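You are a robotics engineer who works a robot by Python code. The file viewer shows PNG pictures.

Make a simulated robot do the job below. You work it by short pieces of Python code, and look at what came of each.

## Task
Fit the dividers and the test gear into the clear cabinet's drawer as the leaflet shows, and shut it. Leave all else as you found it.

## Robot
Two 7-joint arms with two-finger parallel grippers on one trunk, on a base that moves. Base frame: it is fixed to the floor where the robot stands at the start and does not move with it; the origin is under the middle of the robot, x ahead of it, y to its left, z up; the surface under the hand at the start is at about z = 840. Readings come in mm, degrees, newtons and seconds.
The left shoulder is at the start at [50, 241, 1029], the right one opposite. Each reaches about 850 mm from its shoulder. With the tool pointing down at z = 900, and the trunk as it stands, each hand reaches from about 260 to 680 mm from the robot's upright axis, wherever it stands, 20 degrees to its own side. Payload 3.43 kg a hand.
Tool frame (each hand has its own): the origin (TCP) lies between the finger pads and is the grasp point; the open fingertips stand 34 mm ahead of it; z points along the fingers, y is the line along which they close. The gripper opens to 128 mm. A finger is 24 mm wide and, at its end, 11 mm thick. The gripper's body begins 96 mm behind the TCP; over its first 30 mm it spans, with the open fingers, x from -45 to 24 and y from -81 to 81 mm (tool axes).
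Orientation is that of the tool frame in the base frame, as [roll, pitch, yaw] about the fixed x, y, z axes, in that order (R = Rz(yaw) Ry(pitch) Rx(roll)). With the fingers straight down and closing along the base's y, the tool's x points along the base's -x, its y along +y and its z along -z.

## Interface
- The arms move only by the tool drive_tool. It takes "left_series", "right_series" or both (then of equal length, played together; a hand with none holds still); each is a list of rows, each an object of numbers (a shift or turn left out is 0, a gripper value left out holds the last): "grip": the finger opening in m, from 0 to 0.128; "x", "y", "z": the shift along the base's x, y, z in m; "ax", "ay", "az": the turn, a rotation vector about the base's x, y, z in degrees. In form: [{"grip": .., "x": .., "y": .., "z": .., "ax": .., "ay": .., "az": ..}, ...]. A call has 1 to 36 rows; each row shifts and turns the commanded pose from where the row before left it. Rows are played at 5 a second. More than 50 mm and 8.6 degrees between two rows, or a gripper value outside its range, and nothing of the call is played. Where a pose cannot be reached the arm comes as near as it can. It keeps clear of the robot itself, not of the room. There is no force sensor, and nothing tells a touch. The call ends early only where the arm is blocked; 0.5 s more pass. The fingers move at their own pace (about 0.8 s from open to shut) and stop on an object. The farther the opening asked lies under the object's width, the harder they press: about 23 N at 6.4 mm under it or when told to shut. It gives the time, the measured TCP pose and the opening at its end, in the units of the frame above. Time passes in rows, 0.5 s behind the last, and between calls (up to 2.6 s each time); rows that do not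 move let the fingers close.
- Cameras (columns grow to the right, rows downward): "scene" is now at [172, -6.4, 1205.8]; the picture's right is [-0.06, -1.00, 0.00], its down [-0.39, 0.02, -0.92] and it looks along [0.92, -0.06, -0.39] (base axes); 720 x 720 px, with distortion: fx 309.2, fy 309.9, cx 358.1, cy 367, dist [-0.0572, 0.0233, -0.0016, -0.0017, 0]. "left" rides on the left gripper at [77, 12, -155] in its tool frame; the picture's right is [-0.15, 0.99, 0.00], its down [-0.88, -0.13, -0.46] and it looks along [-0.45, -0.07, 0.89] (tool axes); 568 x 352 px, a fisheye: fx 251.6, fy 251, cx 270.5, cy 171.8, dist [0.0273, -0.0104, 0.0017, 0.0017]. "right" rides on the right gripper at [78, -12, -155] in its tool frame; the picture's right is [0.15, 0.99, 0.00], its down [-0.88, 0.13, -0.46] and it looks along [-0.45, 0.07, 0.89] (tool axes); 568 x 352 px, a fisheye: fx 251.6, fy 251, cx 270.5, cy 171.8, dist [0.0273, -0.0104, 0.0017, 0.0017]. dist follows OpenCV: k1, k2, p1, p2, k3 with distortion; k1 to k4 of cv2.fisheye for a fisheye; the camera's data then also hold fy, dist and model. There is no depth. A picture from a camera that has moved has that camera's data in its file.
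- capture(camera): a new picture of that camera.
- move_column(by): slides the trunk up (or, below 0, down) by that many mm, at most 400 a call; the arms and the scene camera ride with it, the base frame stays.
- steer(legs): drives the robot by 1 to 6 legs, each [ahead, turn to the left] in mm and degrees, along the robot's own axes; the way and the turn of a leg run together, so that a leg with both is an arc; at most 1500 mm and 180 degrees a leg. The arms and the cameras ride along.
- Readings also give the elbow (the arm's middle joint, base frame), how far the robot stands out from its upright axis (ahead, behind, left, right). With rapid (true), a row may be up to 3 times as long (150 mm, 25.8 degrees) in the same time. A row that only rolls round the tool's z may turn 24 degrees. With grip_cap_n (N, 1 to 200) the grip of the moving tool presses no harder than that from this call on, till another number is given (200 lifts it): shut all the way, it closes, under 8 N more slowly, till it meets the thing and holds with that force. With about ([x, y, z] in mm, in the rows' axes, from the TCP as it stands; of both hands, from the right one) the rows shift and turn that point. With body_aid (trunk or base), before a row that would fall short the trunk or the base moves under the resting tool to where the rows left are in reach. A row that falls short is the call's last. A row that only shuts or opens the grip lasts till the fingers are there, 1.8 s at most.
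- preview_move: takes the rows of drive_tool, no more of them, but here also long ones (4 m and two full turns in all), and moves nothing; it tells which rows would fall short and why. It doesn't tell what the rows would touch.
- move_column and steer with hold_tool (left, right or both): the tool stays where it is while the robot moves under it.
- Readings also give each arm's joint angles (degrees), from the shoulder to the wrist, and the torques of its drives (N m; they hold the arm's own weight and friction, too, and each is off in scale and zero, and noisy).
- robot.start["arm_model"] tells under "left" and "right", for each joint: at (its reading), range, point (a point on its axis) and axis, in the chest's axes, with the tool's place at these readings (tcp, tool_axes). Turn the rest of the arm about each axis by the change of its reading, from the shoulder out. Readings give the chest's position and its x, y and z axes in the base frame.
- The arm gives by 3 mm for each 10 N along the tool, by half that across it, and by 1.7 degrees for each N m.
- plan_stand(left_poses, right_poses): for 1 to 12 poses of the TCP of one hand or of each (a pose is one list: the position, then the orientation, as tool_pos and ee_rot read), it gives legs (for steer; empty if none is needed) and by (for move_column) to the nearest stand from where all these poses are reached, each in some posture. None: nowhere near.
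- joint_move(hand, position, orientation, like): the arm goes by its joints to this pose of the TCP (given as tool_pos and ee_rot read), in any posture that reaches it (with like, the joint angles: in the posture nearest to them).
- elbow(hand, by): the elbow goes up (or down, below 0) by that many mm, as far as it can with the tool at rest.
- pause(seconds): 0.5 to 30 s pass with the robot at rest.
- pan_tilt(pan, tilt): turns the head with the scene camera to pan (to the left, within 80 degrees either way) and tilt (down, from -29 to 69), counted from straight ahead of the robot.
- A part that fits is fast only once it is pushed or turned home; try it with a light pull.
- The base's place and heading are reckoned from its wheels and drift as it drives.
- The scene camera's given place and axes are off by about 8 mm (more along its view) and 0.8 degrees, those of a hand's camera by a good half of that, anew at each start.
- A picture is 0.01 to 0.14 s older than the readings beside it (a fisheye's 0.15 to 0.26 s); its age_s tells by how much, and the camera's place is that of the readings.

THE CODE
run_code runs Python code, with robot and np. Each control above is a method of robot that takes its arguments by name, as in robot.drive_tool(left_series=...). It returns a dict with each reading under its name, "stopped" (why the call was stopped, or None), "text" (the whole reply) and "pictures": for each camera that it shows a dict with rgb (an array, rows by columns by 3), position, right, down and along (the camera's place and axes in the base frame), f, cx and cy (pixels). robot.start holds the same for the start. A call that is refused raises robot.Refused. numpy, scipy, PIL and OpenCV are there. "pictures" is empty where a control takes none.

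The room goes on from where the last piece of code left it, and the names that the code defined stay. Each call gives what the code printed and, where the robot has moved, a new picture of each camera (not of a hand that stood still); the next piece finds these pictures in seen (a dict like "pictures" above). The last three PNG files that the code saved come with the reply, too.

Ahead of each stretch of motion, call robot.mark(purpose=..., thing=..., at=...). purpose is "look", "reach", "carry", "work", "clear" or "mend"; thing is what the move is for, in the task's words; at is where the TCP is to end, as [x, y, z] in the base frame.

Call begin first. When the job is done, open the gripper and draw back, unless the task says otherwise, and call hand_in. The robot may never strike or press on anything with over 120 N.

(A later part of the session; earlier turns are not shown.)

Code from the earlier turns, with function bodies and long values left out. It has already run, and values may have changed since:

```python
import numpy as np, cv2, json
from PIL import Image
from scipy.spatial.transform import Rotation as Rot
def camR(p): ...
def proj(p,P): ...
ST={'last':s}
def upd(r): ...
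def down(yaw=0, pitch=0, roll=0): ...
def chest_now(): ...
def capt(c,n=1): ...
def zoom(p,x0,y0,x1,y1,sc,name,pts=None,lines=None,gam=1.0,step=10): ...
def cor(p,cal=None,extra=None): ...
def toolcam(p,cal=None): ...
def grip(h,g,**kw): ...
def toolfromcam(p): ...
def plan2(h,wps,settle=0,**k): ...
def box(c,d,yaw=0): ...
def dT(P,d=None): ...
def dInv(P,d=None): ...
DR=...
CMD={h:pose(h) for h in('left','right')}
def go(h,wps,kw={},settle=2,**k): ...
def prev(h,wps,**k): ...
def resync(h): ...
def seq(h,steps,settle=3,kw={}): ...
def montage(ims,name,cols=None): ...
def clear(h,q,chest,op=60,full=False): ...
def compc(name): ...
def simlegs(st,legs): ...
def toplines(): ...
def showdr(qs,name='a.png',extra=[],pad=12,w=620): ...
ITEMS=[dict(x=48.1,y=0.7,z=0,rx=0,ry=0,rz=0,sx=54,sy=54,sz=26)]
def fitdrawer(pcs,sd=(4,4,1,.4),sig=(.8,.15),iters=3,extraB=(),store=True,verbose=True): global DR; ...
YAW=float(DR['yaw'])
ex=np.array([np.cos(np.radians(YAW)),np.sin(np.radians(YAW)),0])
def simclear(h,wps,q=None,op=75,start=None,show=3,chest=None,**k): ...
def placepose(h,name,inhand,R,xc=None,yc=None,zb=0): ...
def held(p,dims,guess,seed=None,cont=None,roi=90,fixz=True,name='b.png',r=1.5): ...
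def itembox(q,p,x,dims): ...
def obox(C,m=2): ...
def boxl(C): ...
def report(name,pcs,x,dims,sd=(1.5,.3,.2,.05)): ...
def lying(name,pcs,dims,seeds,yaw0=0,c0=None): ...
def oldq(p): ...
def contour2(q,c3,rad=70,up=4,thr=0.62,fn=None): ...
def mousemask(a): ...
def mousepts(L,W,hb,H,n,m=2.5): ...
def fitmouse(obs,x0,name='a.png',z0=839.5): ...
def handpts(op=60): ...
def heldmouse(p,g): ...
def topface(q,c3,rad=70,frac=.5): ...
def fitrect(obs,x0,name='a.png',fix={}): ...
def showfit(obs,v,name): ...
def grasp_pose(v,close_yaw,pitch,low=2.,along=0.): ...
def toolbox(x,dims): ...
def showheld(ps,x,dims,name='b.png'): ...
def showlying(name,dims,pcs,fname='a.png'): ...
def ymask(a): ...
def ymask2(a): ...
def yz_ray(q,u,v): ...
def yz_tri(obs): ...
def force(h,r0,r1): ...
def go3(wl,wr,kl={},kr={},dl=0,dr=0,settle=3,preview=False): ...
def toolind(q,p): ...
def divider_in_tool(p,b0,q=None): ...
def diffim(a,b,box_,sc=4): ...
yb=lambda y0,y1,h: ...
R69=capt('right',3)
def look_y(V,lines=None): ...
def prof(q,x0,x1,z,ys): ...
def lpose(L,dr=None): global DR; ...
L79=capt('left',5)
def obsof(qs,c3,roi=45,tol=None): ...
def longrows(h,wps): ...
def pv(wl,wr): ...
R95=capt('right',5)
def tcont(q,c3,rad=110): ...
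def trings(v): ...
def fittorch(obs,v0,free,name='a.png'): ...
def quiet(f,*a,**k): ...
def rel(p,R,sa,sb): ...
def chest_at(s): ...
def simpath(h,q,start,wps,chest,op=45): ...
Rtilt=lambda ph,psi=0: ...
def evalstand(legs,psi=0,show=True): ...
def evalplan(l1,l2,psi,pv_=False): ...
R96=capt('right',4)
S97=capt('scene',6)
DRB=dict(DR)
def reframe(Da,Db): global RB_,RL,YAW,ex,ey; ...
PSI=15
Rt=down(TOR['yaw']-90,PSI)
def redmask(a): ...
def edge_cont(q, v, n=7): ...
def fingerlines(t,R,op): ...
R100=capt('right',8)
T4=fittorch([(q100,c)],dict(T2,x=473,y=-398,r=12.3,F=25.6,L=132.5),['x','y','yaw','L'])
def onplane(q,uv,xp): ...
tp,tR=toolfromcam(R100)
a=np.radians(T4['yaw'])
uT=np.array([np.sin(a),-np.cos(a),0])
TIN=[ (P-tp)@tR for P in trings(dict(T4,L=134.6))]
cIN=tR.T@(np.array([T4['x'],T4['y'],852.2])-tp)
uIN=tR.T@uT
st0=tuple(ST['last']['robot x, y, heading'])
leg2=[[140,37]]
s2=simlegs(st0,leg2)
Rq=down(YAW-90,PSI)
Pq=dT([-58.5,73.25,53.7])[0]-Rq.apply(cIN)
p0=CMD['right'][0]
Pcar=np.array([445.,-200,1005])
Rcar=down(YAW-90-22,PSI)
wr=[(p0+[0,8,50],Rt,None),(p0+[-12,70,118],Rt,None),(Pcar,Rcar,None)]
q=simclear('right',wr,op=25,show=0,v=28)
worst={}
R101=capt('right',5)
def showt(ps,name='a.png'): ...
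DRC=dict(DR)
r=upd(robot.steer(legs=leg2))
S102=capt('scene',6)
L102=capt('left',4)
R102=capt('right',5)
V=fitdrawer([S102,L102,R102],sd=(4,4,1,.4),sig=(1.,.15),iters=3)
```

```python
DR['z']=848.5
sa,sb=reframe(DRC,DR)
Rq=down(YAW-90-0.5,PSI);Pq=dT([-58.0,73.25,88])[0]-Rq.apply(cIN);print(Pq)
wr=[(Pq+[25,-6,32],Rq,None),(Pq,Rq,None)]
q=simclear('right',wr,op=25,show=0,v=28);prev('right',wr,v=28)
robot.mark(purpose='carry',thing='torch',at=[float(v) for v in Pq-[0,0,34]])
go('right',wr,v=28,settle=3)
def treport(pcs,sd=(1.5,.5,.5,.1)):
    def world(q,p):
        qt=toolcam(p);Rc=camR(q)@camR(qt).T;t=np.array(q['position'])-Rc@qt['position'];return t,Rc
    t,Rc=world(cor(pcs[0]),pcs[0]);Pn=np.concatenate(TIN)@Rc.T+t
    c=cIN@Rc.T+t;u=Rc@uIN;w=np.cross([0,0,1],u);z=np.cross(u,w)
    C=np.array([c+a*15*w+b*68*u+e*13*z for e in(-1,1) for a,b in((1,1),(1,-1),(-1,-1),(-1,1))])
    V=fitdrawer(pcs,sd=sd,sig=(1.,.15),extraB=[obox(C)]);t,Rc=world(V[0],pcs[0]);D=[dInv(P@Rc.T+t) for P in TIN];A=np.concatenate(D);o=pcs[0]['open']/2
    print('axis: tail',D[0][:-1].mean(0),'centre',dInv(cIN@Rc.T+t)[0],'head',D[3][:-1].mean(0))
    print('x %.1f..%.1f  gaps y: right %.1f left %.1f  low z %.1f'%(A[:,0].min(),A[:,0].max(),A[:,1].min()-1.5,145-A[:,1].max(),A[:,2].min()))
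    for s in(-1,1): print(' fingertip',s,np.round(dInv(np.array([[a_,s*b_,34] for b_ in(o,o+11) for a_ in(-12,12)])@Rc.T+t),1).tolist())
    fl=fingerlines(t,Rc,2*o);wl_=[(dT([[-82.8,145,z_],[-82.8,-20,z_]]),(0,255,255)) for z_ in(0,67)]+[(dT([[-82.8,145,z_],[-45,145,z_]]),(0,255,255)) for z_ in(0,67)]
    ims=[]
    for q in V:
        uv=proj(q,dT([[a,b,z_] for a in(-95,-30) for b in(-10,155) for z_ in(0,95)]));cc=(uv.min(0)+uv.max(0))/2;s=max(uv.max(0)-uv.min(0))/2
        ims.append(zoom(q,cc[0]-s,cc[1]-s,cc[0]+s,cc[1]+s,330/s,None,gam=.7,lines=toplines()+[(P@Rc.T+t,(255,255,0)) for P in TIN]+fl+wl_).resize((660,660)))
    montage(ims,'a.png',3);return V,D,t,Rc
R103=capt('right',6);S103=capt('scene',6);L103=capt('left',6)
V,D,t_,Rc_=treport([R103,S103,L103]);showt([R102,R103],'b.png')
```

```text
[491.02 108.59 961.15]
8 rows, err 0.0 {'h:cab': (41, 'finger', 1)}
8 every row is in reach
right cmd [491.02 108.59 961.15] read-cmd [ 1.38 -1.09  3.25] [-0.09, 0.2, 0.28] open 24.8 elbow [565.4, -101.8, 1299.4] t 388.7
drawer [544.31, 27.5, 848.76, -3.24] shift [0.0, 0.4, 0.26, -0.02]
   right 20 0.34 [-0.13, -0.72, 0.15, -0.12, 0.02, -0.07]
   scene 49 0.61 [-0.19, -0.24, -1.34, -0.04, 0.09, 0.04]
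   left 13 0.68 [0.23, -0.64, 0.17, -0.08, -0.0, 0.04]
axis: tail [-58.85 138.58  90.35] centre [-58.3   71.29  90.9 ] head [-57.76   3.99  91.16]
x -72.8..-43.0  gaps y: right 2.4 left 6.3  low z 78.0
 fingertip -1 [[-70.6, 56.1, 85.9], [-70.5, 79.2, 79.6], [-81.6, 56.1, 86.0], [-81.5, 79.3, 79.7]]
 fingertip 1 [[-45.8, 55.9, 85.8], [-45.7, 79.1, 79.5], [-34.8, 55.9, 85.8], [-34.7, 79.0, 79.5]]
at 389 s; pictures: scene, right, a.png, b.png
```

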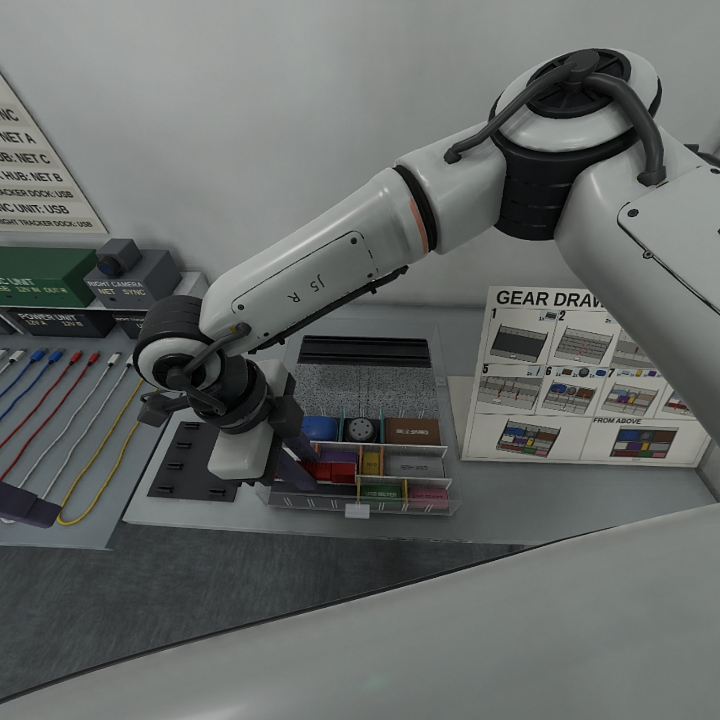

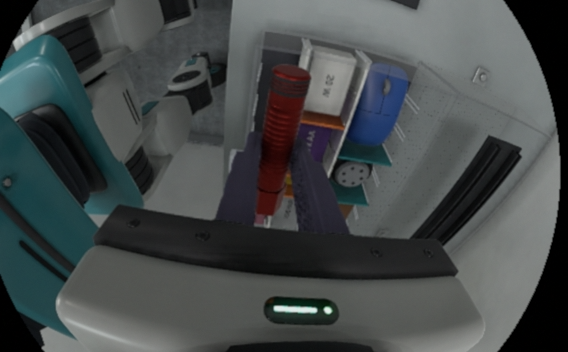

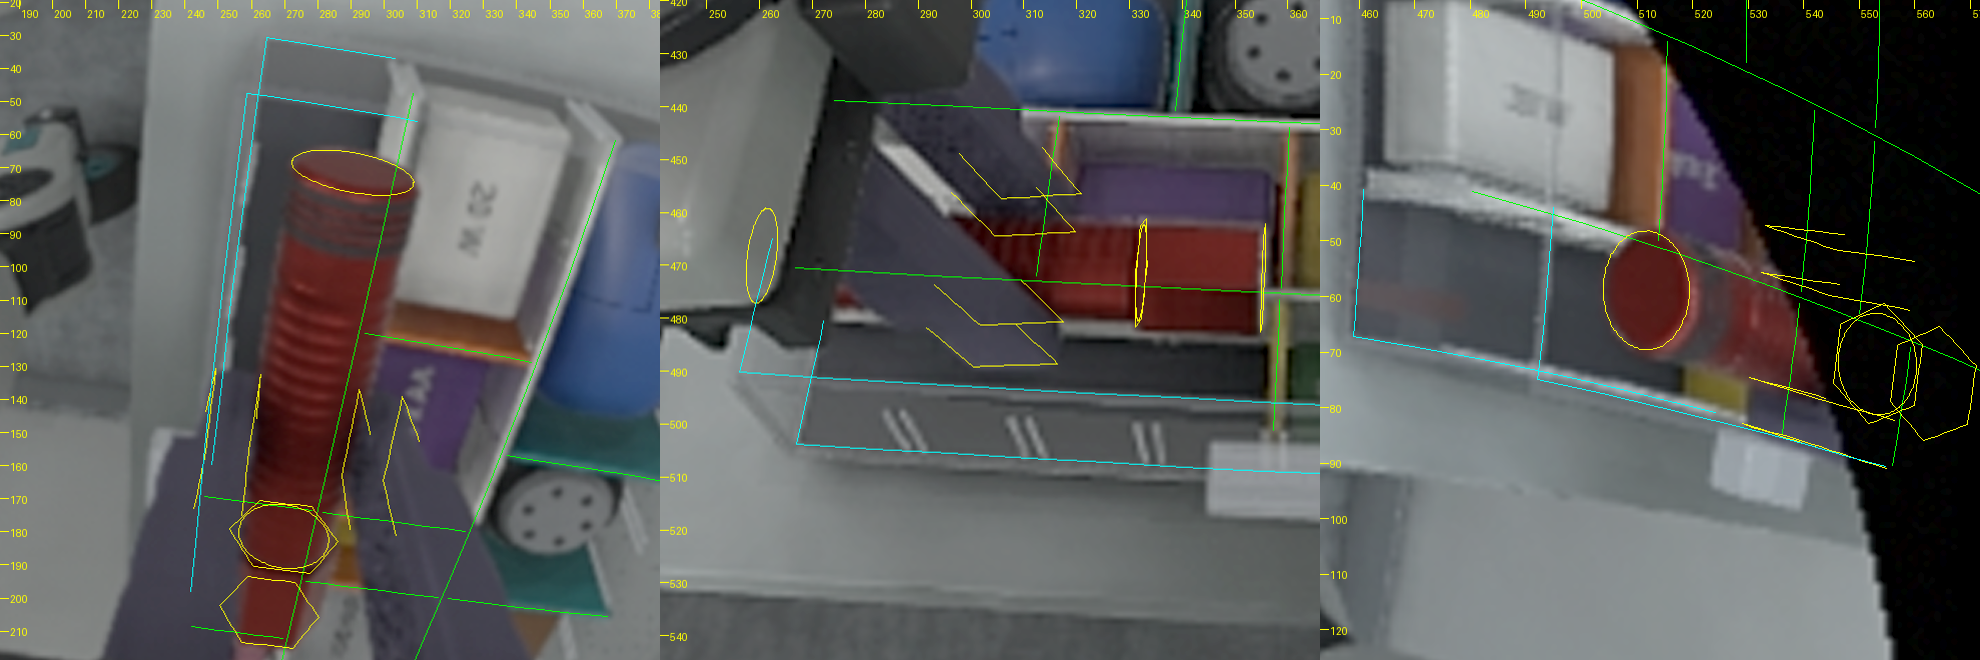

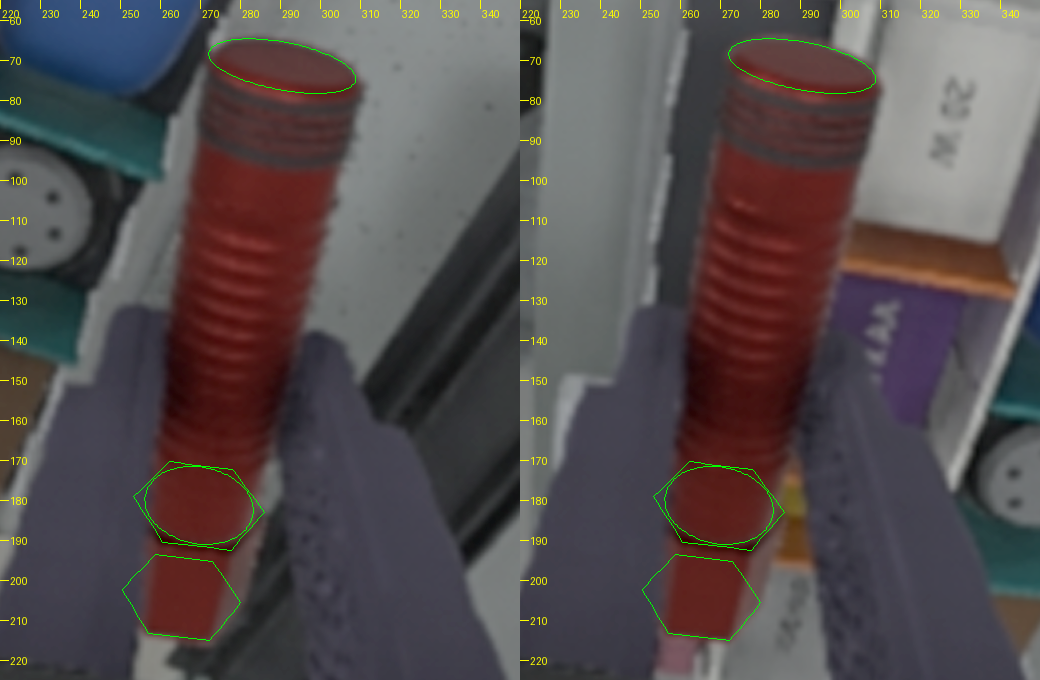

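```python
r=seq('right',[([1.0,2.0,-4],[0,0,-0.9],None,1),([0,0,-12],[0,0,0],None,3),([-0.3,0,-13],[0,0,0],None,3),([-0.3,0,-5],[0,0,0],None,2)],settle=2)
R104=capt('right',6);S104=capt('scene',6);L104=capt('left',6);print(force('right',R103['r'],R104['r']))
V,D,t_,Rc_=treport([R104,S104,L104]);showt([R103,R104],'b.png')
```

```text
right cmd [491.53 110.57 927.15] read-cmd [-0.03 -0.97  2.65] [-0.19, 0.11, 0.2] open 24.8 elbow [561.9, -93.3, 1285.1] t 391.4
[ 0.2 -0.1  0.4]
drawer [544.26, 27.58, 848.96, -3.22] shift [-0.05, 0.08, 0.2, 0.02]
   right 17 0.35 [-0.12, 0.5, 0.07, 0.01, 0.05, -0.07]
   scene 46 0.54 [-0.18, -0.2, -1.14, -0.02, 0.09, -0.01]
   left 8 0.46 [0.31, -0.62, 0.27, -0.09, -0.02, 0.05]
axis: tail [-57.24 140.56  55.66] centre [-57.89  73.26  56.2 ] head [-58.55   5.97  56.44]
x -73.3..-43.5  gaps y: right 4.3 left 4.3  low z 43.4
 fingertip -1 [[-70.5, 58.3, 51.2], [-70.0, 81.4, 44.9], [-81.5, 58.5, 51.3], [-81.0, 81.7, 45.0]]
 fingertip 1 [[-45.7, 57.7, 51.1], [-45.2, 80.9, 44.8], [-34.7, 57.5, 51.1], [-34.2, 80.6, 44.8]]
at 391 s; pictures: scene, right, a.png, b.png
```

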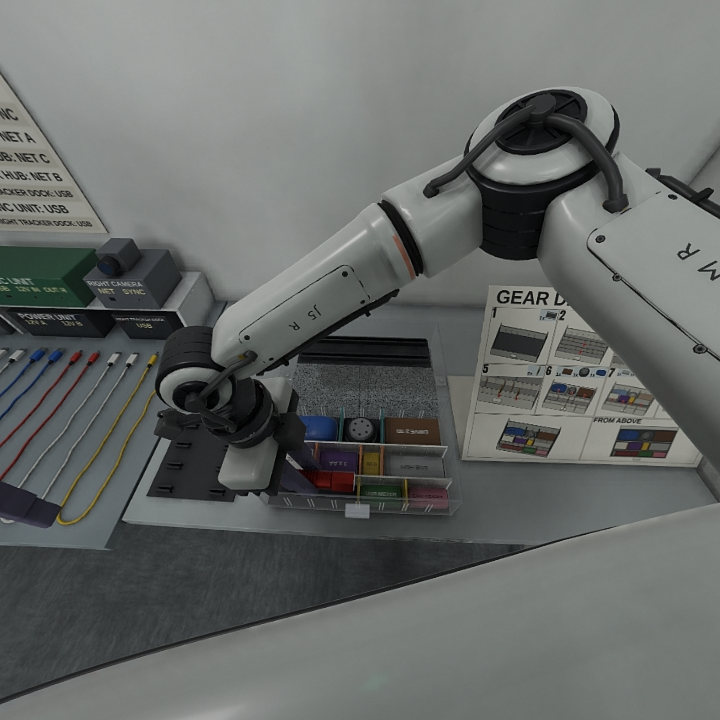

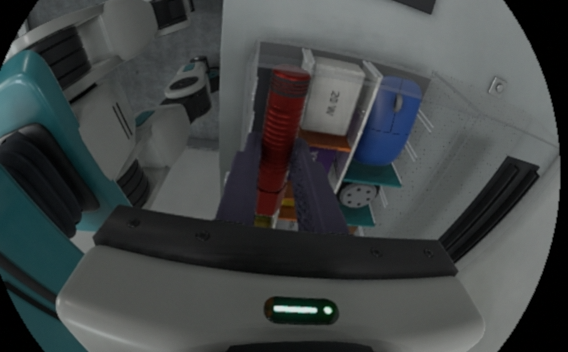

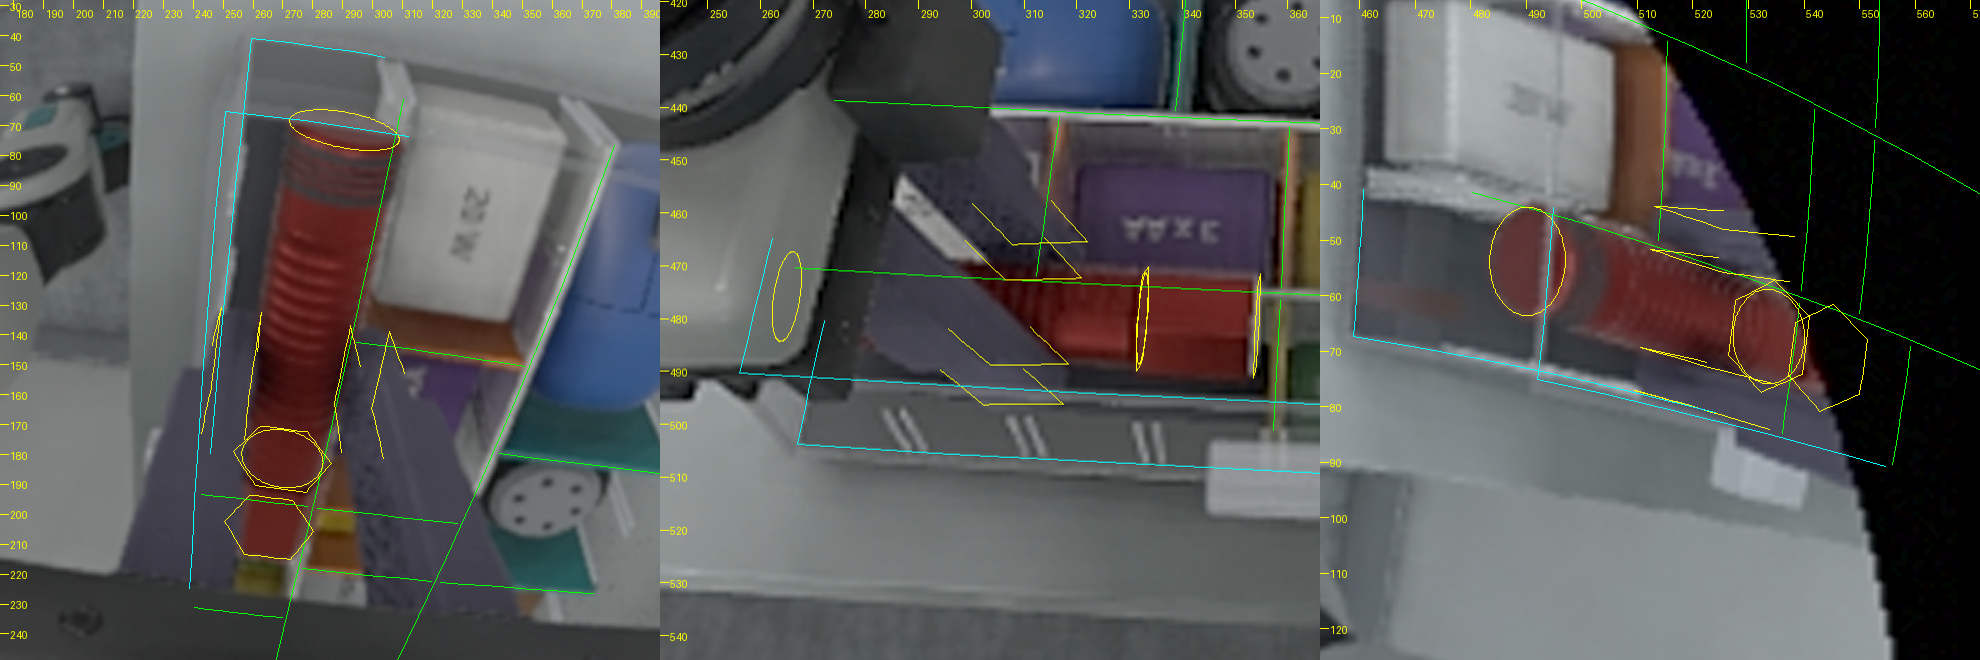

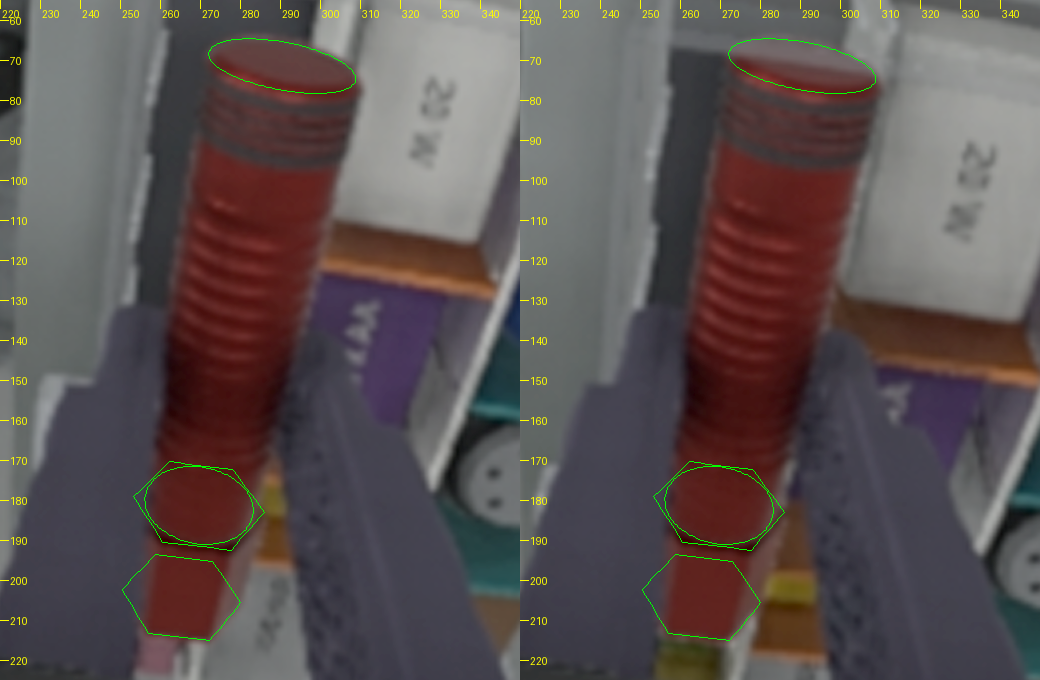

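```python
robot.mark(purpose='clear',thing='torch',at=[float(v) for v in CMD['right'][0]])
grip('right',29.5)
R105=capt('right',6);S105=capt('scene',6);L105=capt('left',6);print(force('right',R104['r'],R105['r']))
V=fitdrawer([R105,S105,L105],sd=(2.5,.3,.3,.05),sig=(1.,.15))
cc=dT([-64,73.25,0])[0];TD=dict(T4,x=cc[0],y=cc[1],yaw=DR['yaw'],z0=cc[2],L=134.6)
ims=[]
for q in V:
    uv=proj(q,dT([[a,b,z_] for a in(-95,-30) for b in(-10,155) for z_ in(0,60)]));c_=(uv.min(0)+uv.max(0))/2;s=max(uv.max(0)-uv.min(0))/2
    ims.append(zoom(q,c_[0]-s,c_[1]-s,c_[0]+s,c_[1]+s,330/s,None,gam=.7,lines=trings(TD)).resize((660,660)))
montage(ims,'a.png',3)
```

```text
right opening 29.0 [491.1, 109.1, 929.8] None
[ 1.  -0.3  1.1]
drawer [542.54, 27.81, 848.99, -3.21] shift [-1.72, 0.13, 0.04, 0.01]
   right 30 0.59 [0.18, -0.64, 0.34, -0.08, -0.01, -0.01]
   scene 52 0.64 [-0.41, -0.16, -0.89, -0.01, 0.11, -0.01]
   left 21 0.61 [0.42, -0.66, 0.16, -0.03, -0.04, -0.04]
at 393 s; pictures: scene, right, a.png
```

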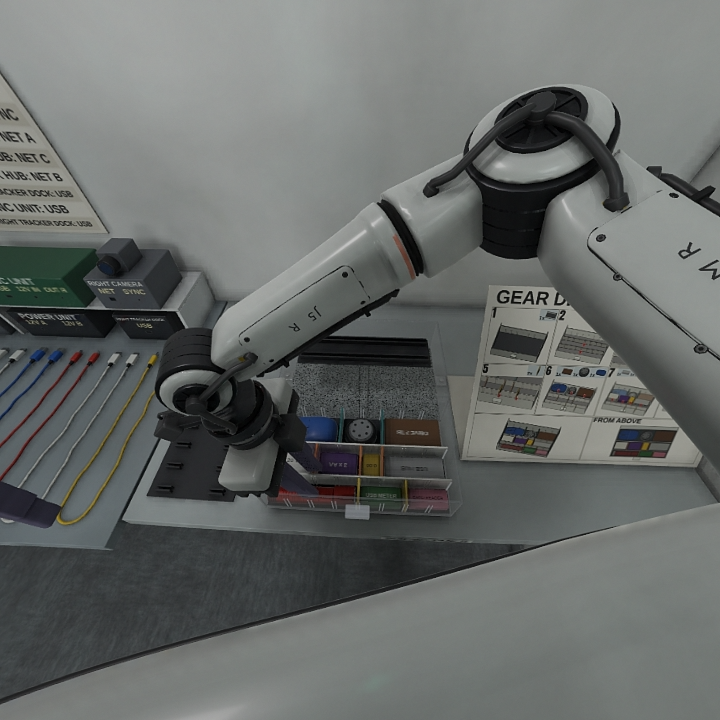

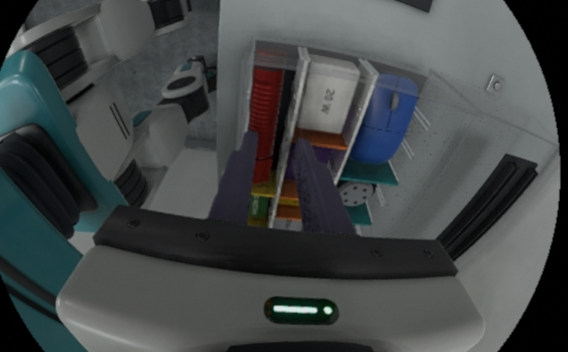

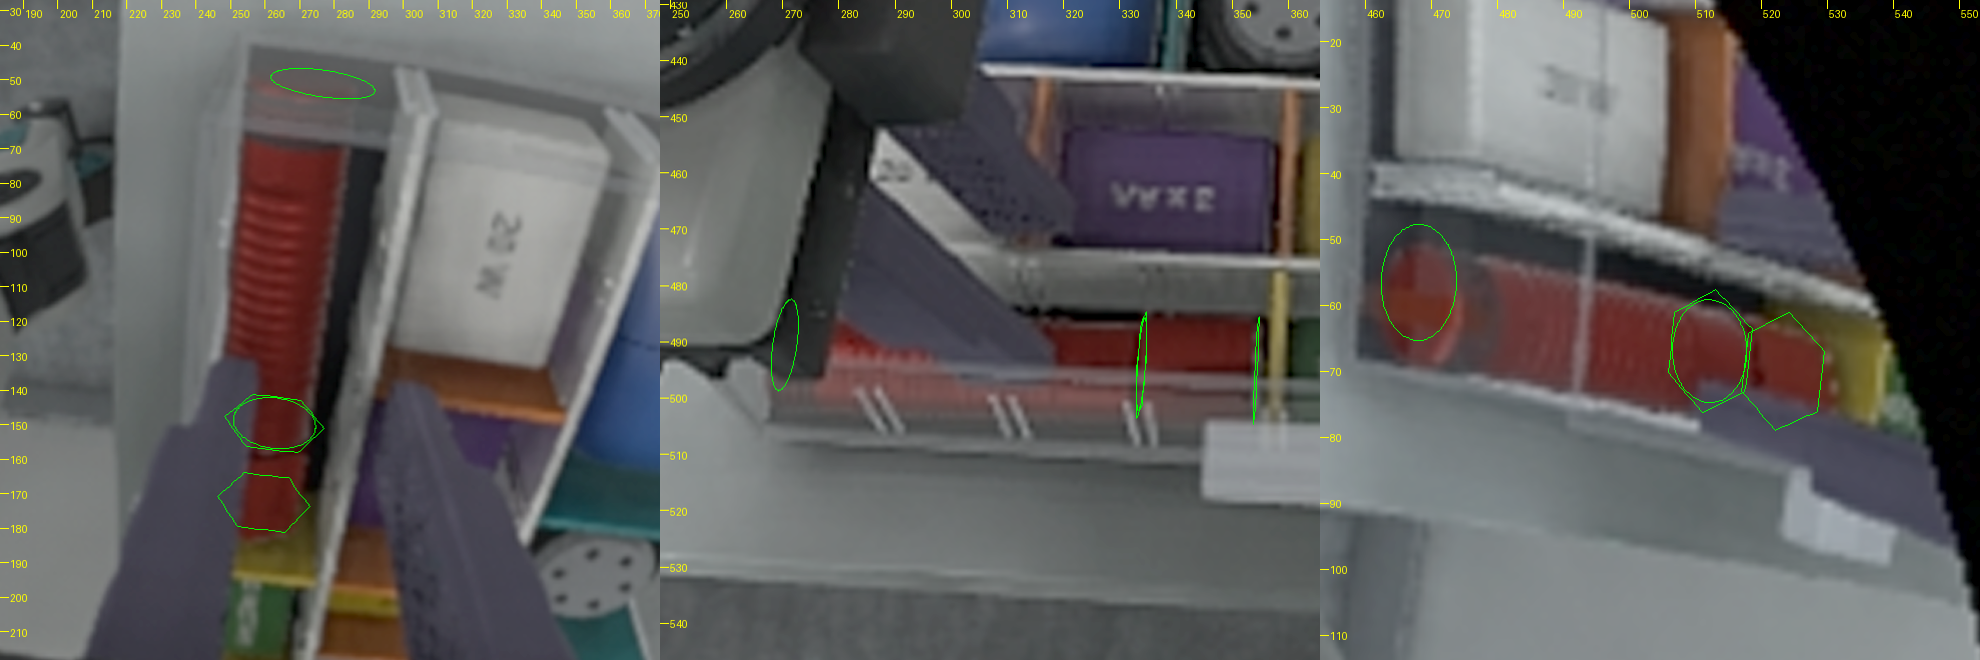

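```python
ITEMS.append({'x':-66.,'y':73.,'z':0,'rx':0,'ry':0,'rz':0,'sx':29,'sy':134.6,'sz':26})
Vh=fitdrawer([S105,L105],sd=(.5,.3,.3,.05),sig=(1.,.15),store=False,verbose=False)
hb=lambda x0,x1,w,z0,z1:[(dT(l),(255,0,0)) for l in box([(x0+x1)/2,0,(z0+z1)/2],[x1-x0,w,z1-z0])]
ims=[]
for q in Vh:
    c=dT([-96,0,33])[0];u,v=proj(q,c)[0];s=q['f']*40/np.linalg.norm(c-q['position'])
    ims.append(zoom(q,u-s,v-s,u+s,v+s,250/s,None,gam=.7,lines=hb(-107,-86,35,28,38)).resize((500,500)))
Dn=dict(DR);DR=dict(DRB)
for p_ in(R95,R69,L79):
    q=fitdrawer([p_],sd=(2,.3,.3,.05),sig=(1.,.15),verbose=False)[0]
    c=dT([-96,0,33])[0];u,v=proj(q,c)[0];s=q['f']*40/np.linalg.norm(c-q['position'])
    ims.append(zoom(q,u-s,v-s,u+s,v+s,250/s,None,gam=.7,lines=hb(-107,-86,35,28,38)).resize((500,500)))
DR=Dn;montage(ims,'a.png',3);print(DR['x'],DR['y'])
```

```text
542.544217859003 27.811378263474122
at 393 s; pictures: a.png
```

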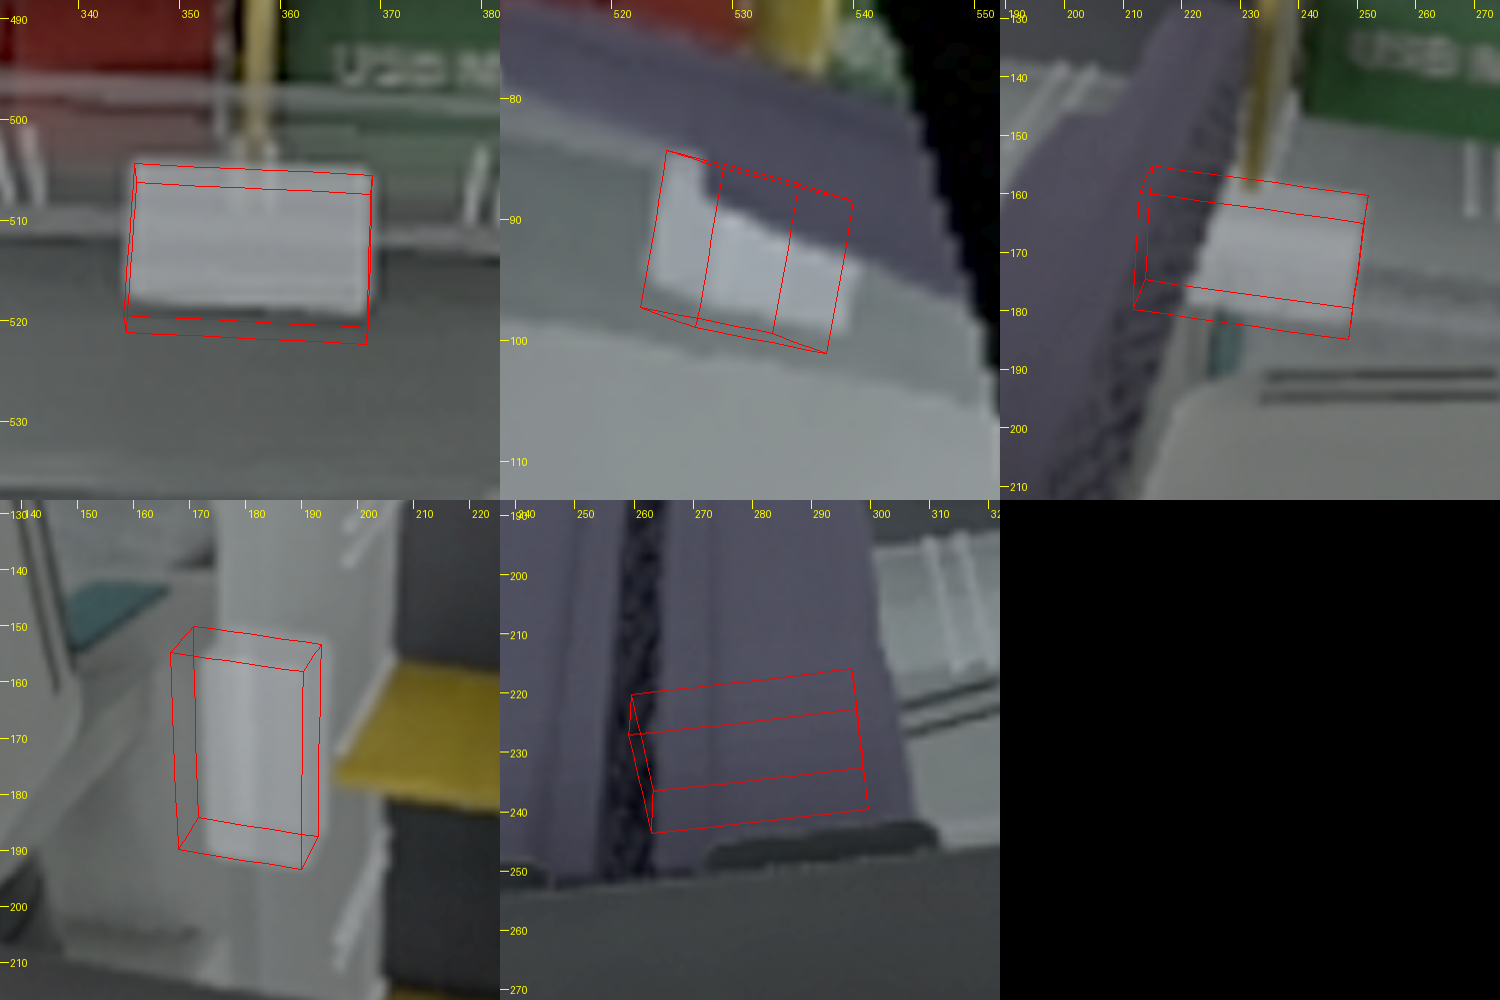

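```python
RL=down(DR['yaw']-90);Ph=dT([-124,0,21])[0]+[0,0,34-2.5]
p0=CMD['right'][0]
wr=[(p0+[2,0,12],CMD['right'][1],29.5),(p0+[0,2,48],CMD['right'][1],29.5),(Ph+[-2,22,78],RL,0),(Ph,RL,0)]
q=simclear('right',wr+[(Ph+186*ex,RL,0)],op=0,show=3,blend=[5,14,22,1])
rows,_=plan2('right',wr+[(Ph+186*ex,RL,0)],start=CMD['right'],blend=[5,14,22,1]);a=robot.preview_move(right_series=rows)['text'];print(a)
# lowest finger corner against the front wall along the way
rows,_=plan2('right',wr,start=CMD['right'],blend=[5,14,22],v=32);p,R=CMD['right'];g=29.5
for r_ in rows:
    p=p+1000*np.array([r_.get(k,0) for k in'xyz']);R=Rot.from_rotvec([r_.get(k,0) for k in('ax','ay','az')],degrees=True)*R;g=r_.get('grip',g/1000)*1000
    F=dInv(p+R.apply([[a_,s*(g/2+11),34] for a_ in(-12,12) for s in(-1,1)]));print(np.round([F[:,0].min(),F[:,0].max(),F[:,1].mean(),F[:,2].min(),g]),end=' ')
```

```text
0 [493 111 948] [ 103   -5 -112   96  -72   80   21] el [ 563  -96 1296] err 0.0
   3 [419  56 970] [ 110    9 -110  130  -84   65   41] el [ 571 -172 1331] err 0.0
   6 [473  32 901] [ 104   14 -123  125  -95   58   33] el [ 582 -199 1297] err 0.0
   9 [590  25 901] [ 104   21 -124  107  -85   59    6] el [ 582 -234 1290] err 0.0
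   10 [604  24 901] [ 103   21 -124  104  -84   60    3] el [ 582 -235 1288] err 0.0
11 rows, err 0.0 {'h:cab': (7, 'finger', 10)}
every row is in reach
[-80. -28.  71.  57.  30.] [-79. -35.  72.  84.  22.] [-92. -58.  59.  92.  12.] [-108.  -86.   43.   94.    0.] [-129. -107.   28.   94.    0.] [-137. -115.   17.   78.    0.] [-136. -114.    9.   50.    0.] [-135. -113.    3.   28.    0.] [-135. -113.    0.   18.    0.]
at 393 s; pictures: scene
```

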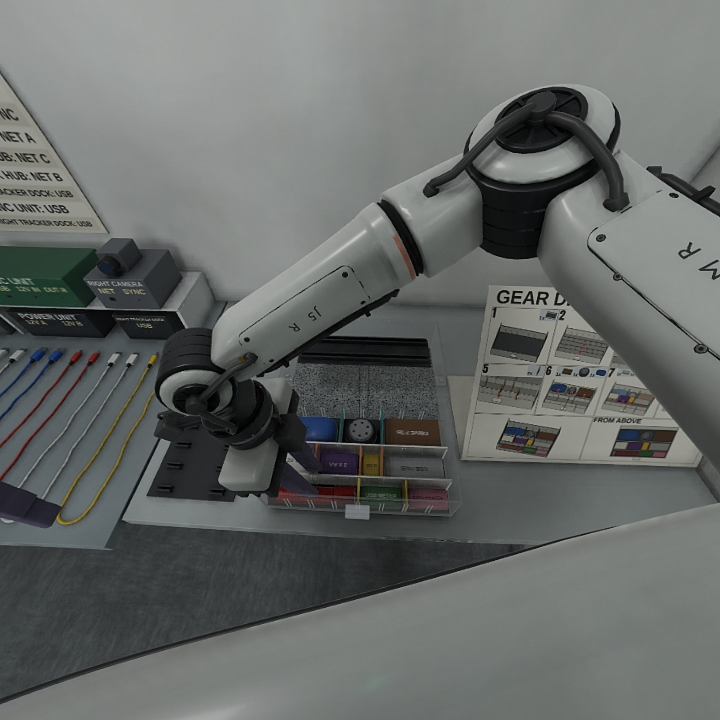

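```python
robot.mark(purpose='reach',thing="drawer's handle",at=[float(v) for v in Ph])
go('right',wr,blend=[5,14,22],v=26,settle=1)
R106=capt('right',8);S106=capt('scene',8);L106=capt('left',6)
V=fitdrawer([R106,S106,L106],sd=(2.5,.3,.3,.05),sig=(1.,.15))
t_,M_=toolind(V[0],R106);print('fingertip centre',t_+M_@[0,0,34],force('right',R105['r'],R106['r']))
montage([zoom(V[0],240,0,480,260,3.5,None,gam=.7),zoom(V[1],245,395,475,535,4,None,gam=.7)],'a.png',2)
```

```text
right cmd [418.74  34.76 901.49] read-cmd [ 0.36 -1.96  3.51] [0.09, -0.11, -0.39] open 0.0 elbow [579.7, -170.4, 1290.4] t 395.0
drawer [543.04, 27.7, 848.63, -3.2] shift [0.5, -0.08, -0.36, 0.01]
   right 42 0.42 [-0.44, 0.9, 3.59, 0.01, -0.15, 0.02]
   scene 0 0.00 [-0.0, 0.0, -0.0, 0.0, 0.0, 0.0]
   left 19 0.32 [0.42, 0.02, 0.41, -0.03, -0.02, -0.03]
fingertip centre [-125.08   -1.49   25.35] [1.1 0.3 3.1]
at 395 s; pictures: scene, right, a.png
```

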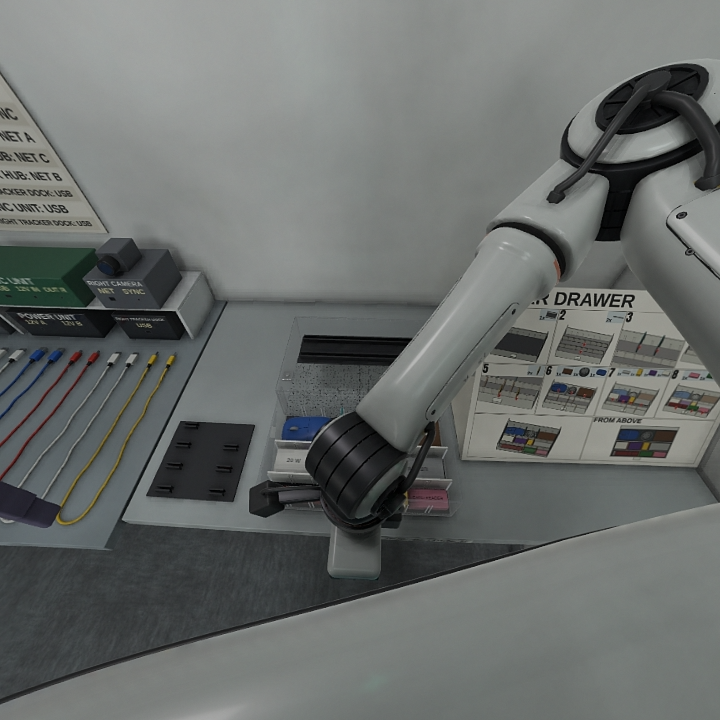

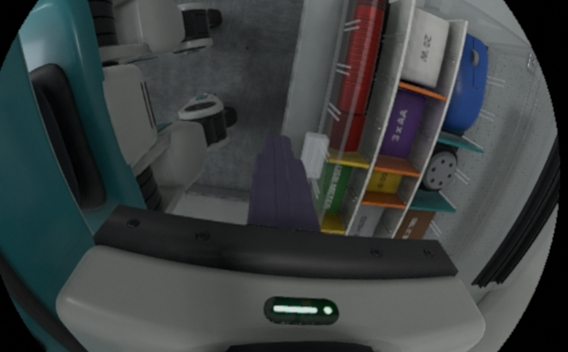

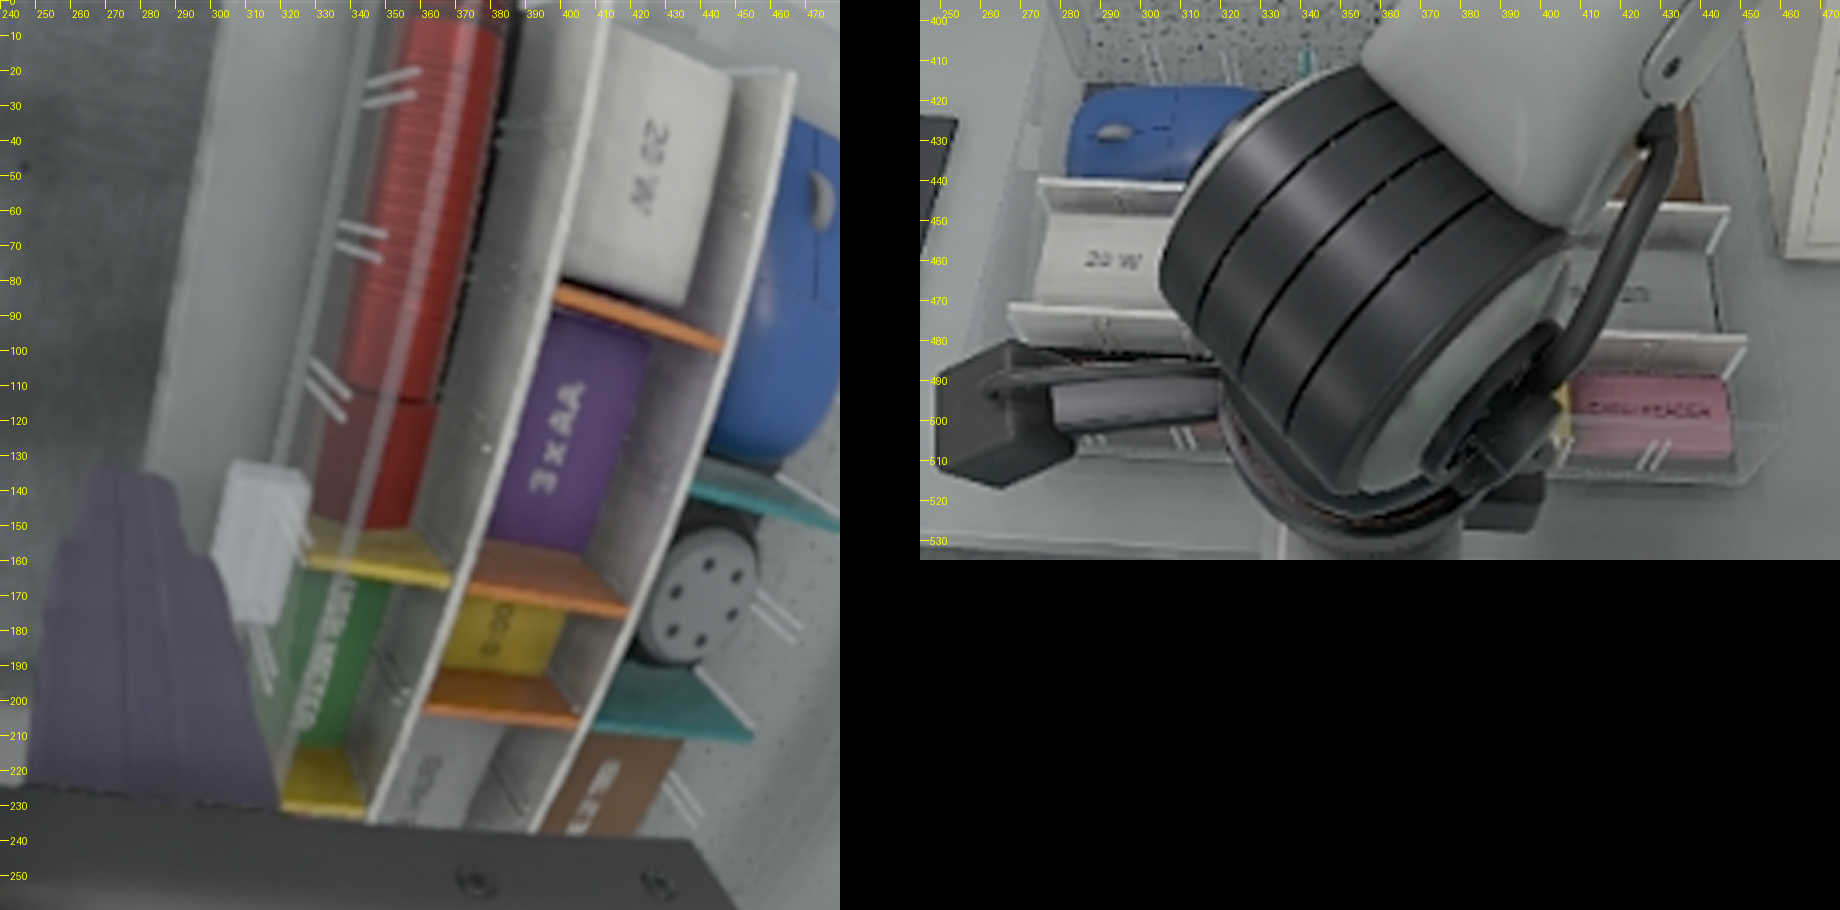

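```python
Dn=dict(DR);ims=[]
tops=[('pink',(63,29.8,13.5)),('green',(62.9,28,18.1))]
for p_,D_ in((S102,dict(Dn,x=544.3)),(S97,DRC),(R96,DRB)):
    DR=dict(D_);q=fitdrawer([p_],sd=(2,1,1,.1),sig=(1.,.15),verbose=False)[0]
    L=[]
    for n_,d in tops: c=compc(n_);L+=[(dT(l),(255,255,0)) for l in box([c[0],c[1],d[2]/2],[d[1],d[0],d[2]])]
    uv=proj(q,dT([[a,b,z_] for a in(-90,-10) for b in(-150,10) for z_ in(0,45)]));c_=(uv.min(0)+uv.max(0))/2;s=max(uv.max(0)-uv.min(0))/2
    ims.append((zoom(q,c_[0]-s,c_[1]-s*.7,c_[0]+s,c_[1]+s*.7,330/s,None,gam=.7).resize((660,462)),zoom(q,c_[0]-s,c_[1]-s*.7,c_[0]+s,c_[1]+s*.7,330/s,None,gam=.7,lines=L+toplines()).resize((660,462))))
DR=Dn;montage([i[0] for i in ims]+[i[1] for i in ims],'a.png',3)
montage([zoom(S102,250,400,470,530,5,None,gam=.8),zoom(S102,600,420,690,470,12,None,gam=.8)],'b.png',1)
```

```text
at 395 s; pictures: a.png, b.png
```

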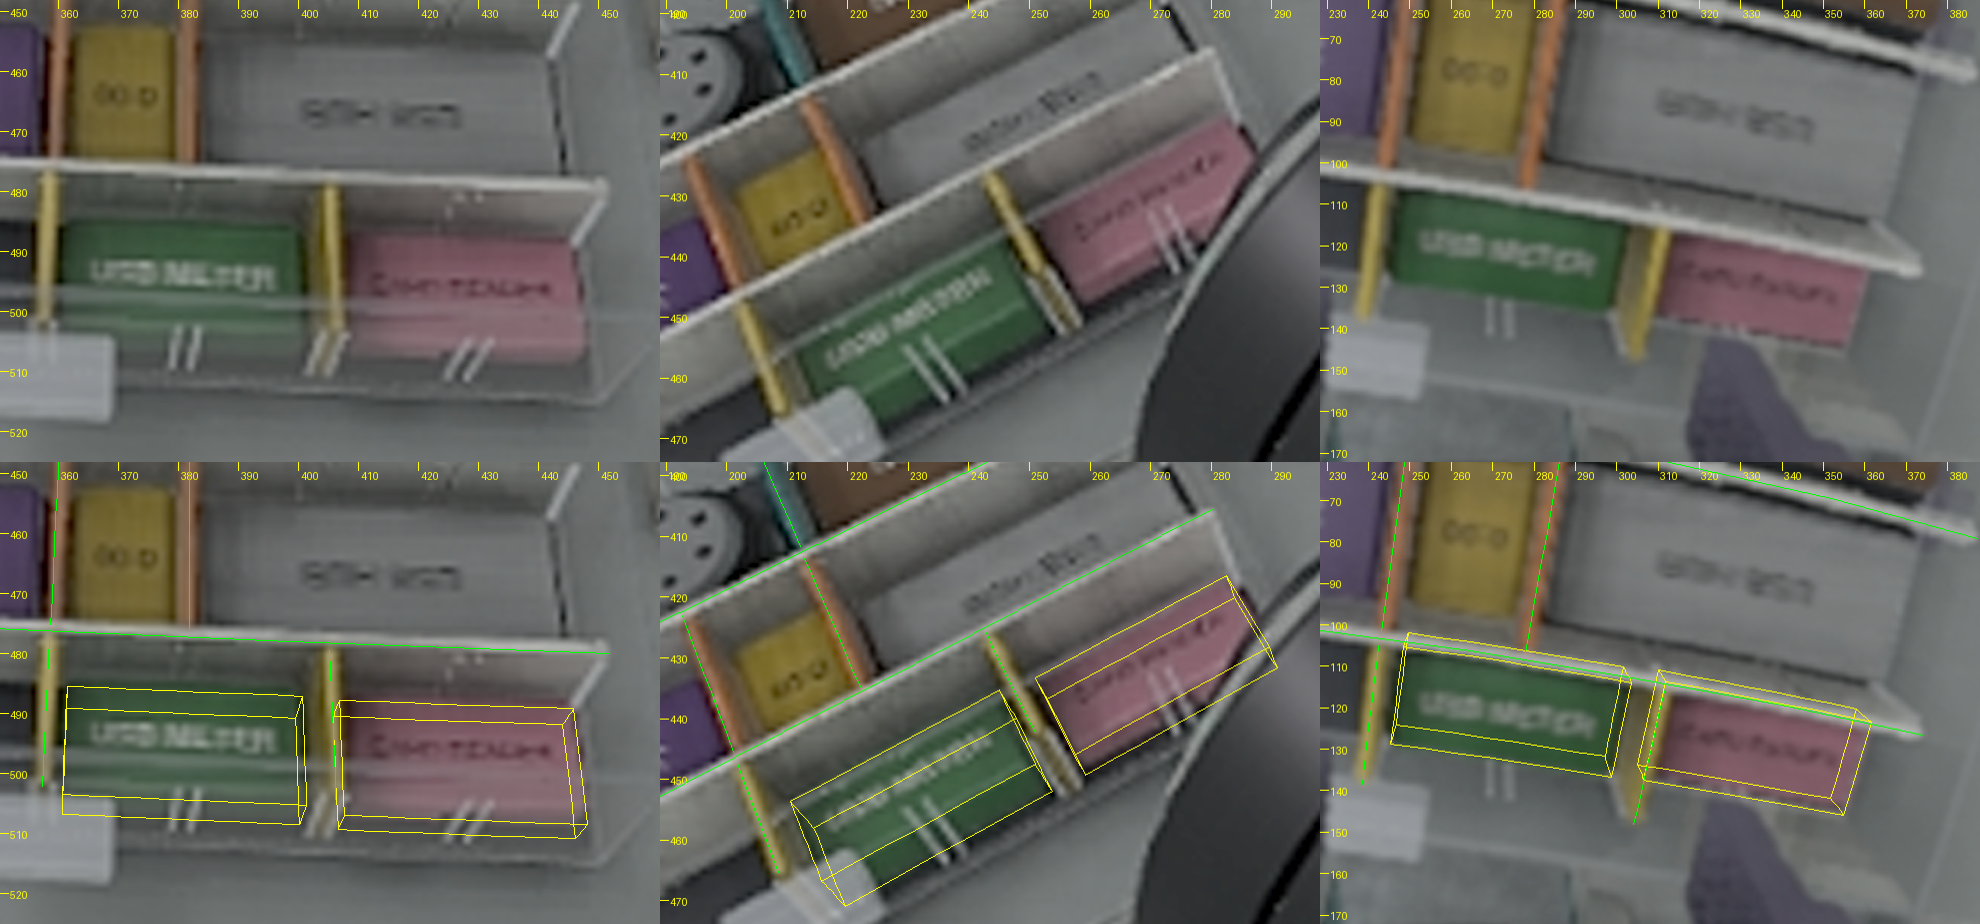

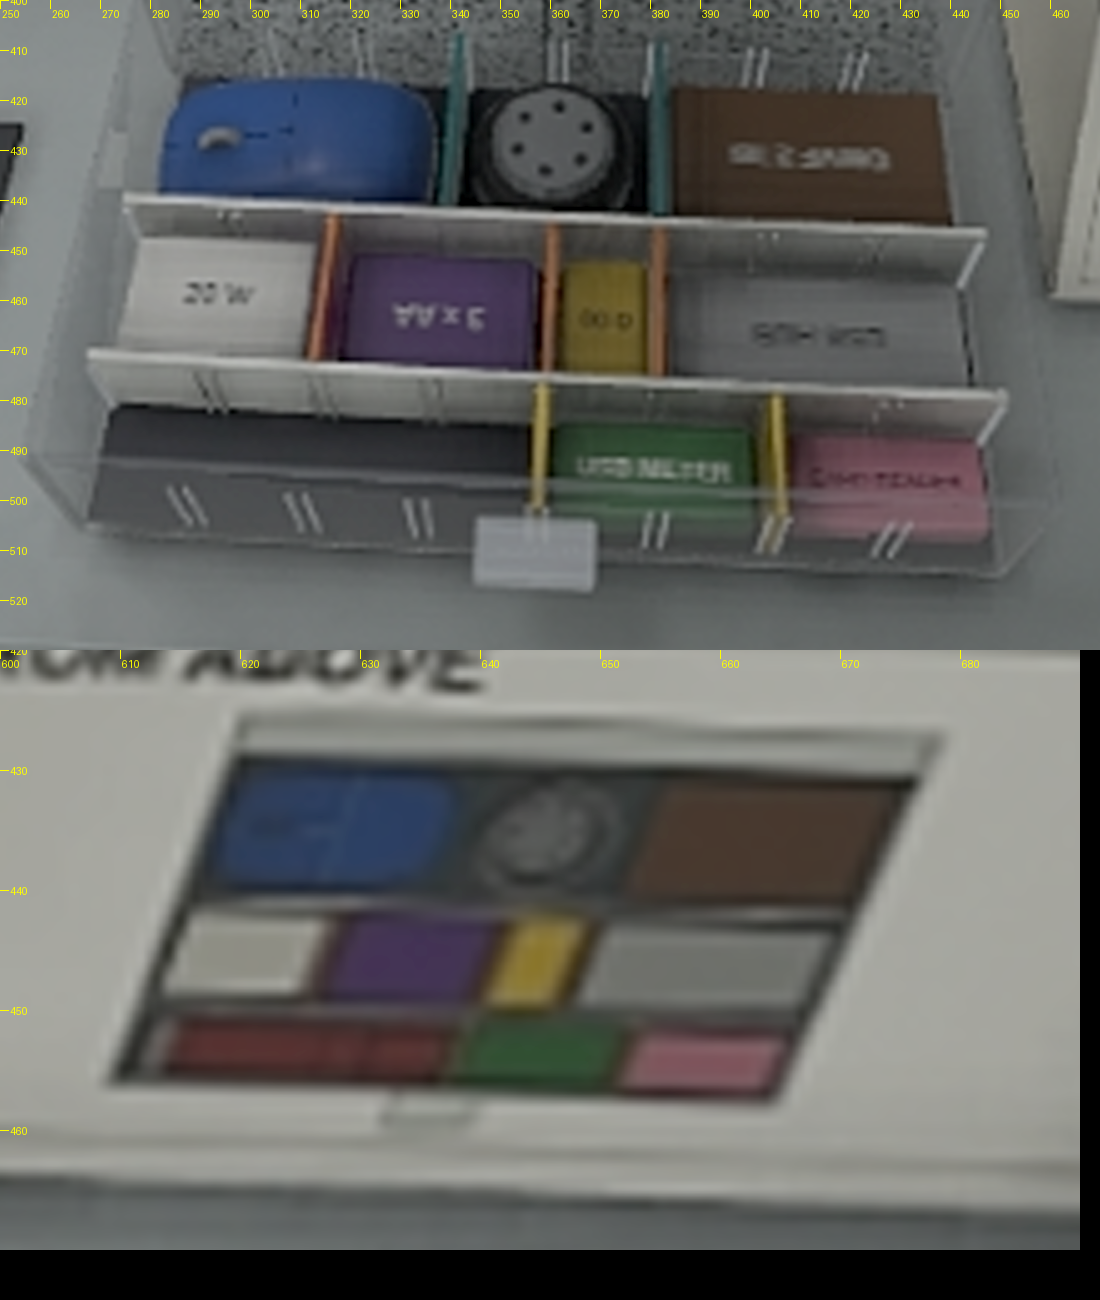

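```python
DRopen=dict(DR)
ds=[5,5,5,9,13,16,17,17,17,17,16,14,11,8,6,4];print(sum(ds))
st=[([d,0.5 if i<3 else 0,-1 if i<2 else 0],[0,0,0],None,1) for i,d in enumerate(ds)]
robot.mark(purpose='work',thing="clear cabinet's drawer",at=[float(v) for v in CMD['right'][0]+189*ex])
r=seq('right',st,settle=0)
R107=capt('right',8);S107=capt('scene',8);print(force('right',R106['r'],R107['r']))
Image.fromarray(R107['rgb']).resize((1136,704)).save('b.png');zoom(S107,250,300,480,500,4,'a.png',gam=.8)
```

```text
180
right cmd [598.54  26.21 899.49] read-cmd [ 0.26 -1.21  4.41] [0.11, 0.19, -0.09] open 0.0 elbow [582.6, -239.8, 1282.6] t 398.6
[-4.   0.1 -4.3]
at 399 s; pictures: scene, right, b.png, a.png
```

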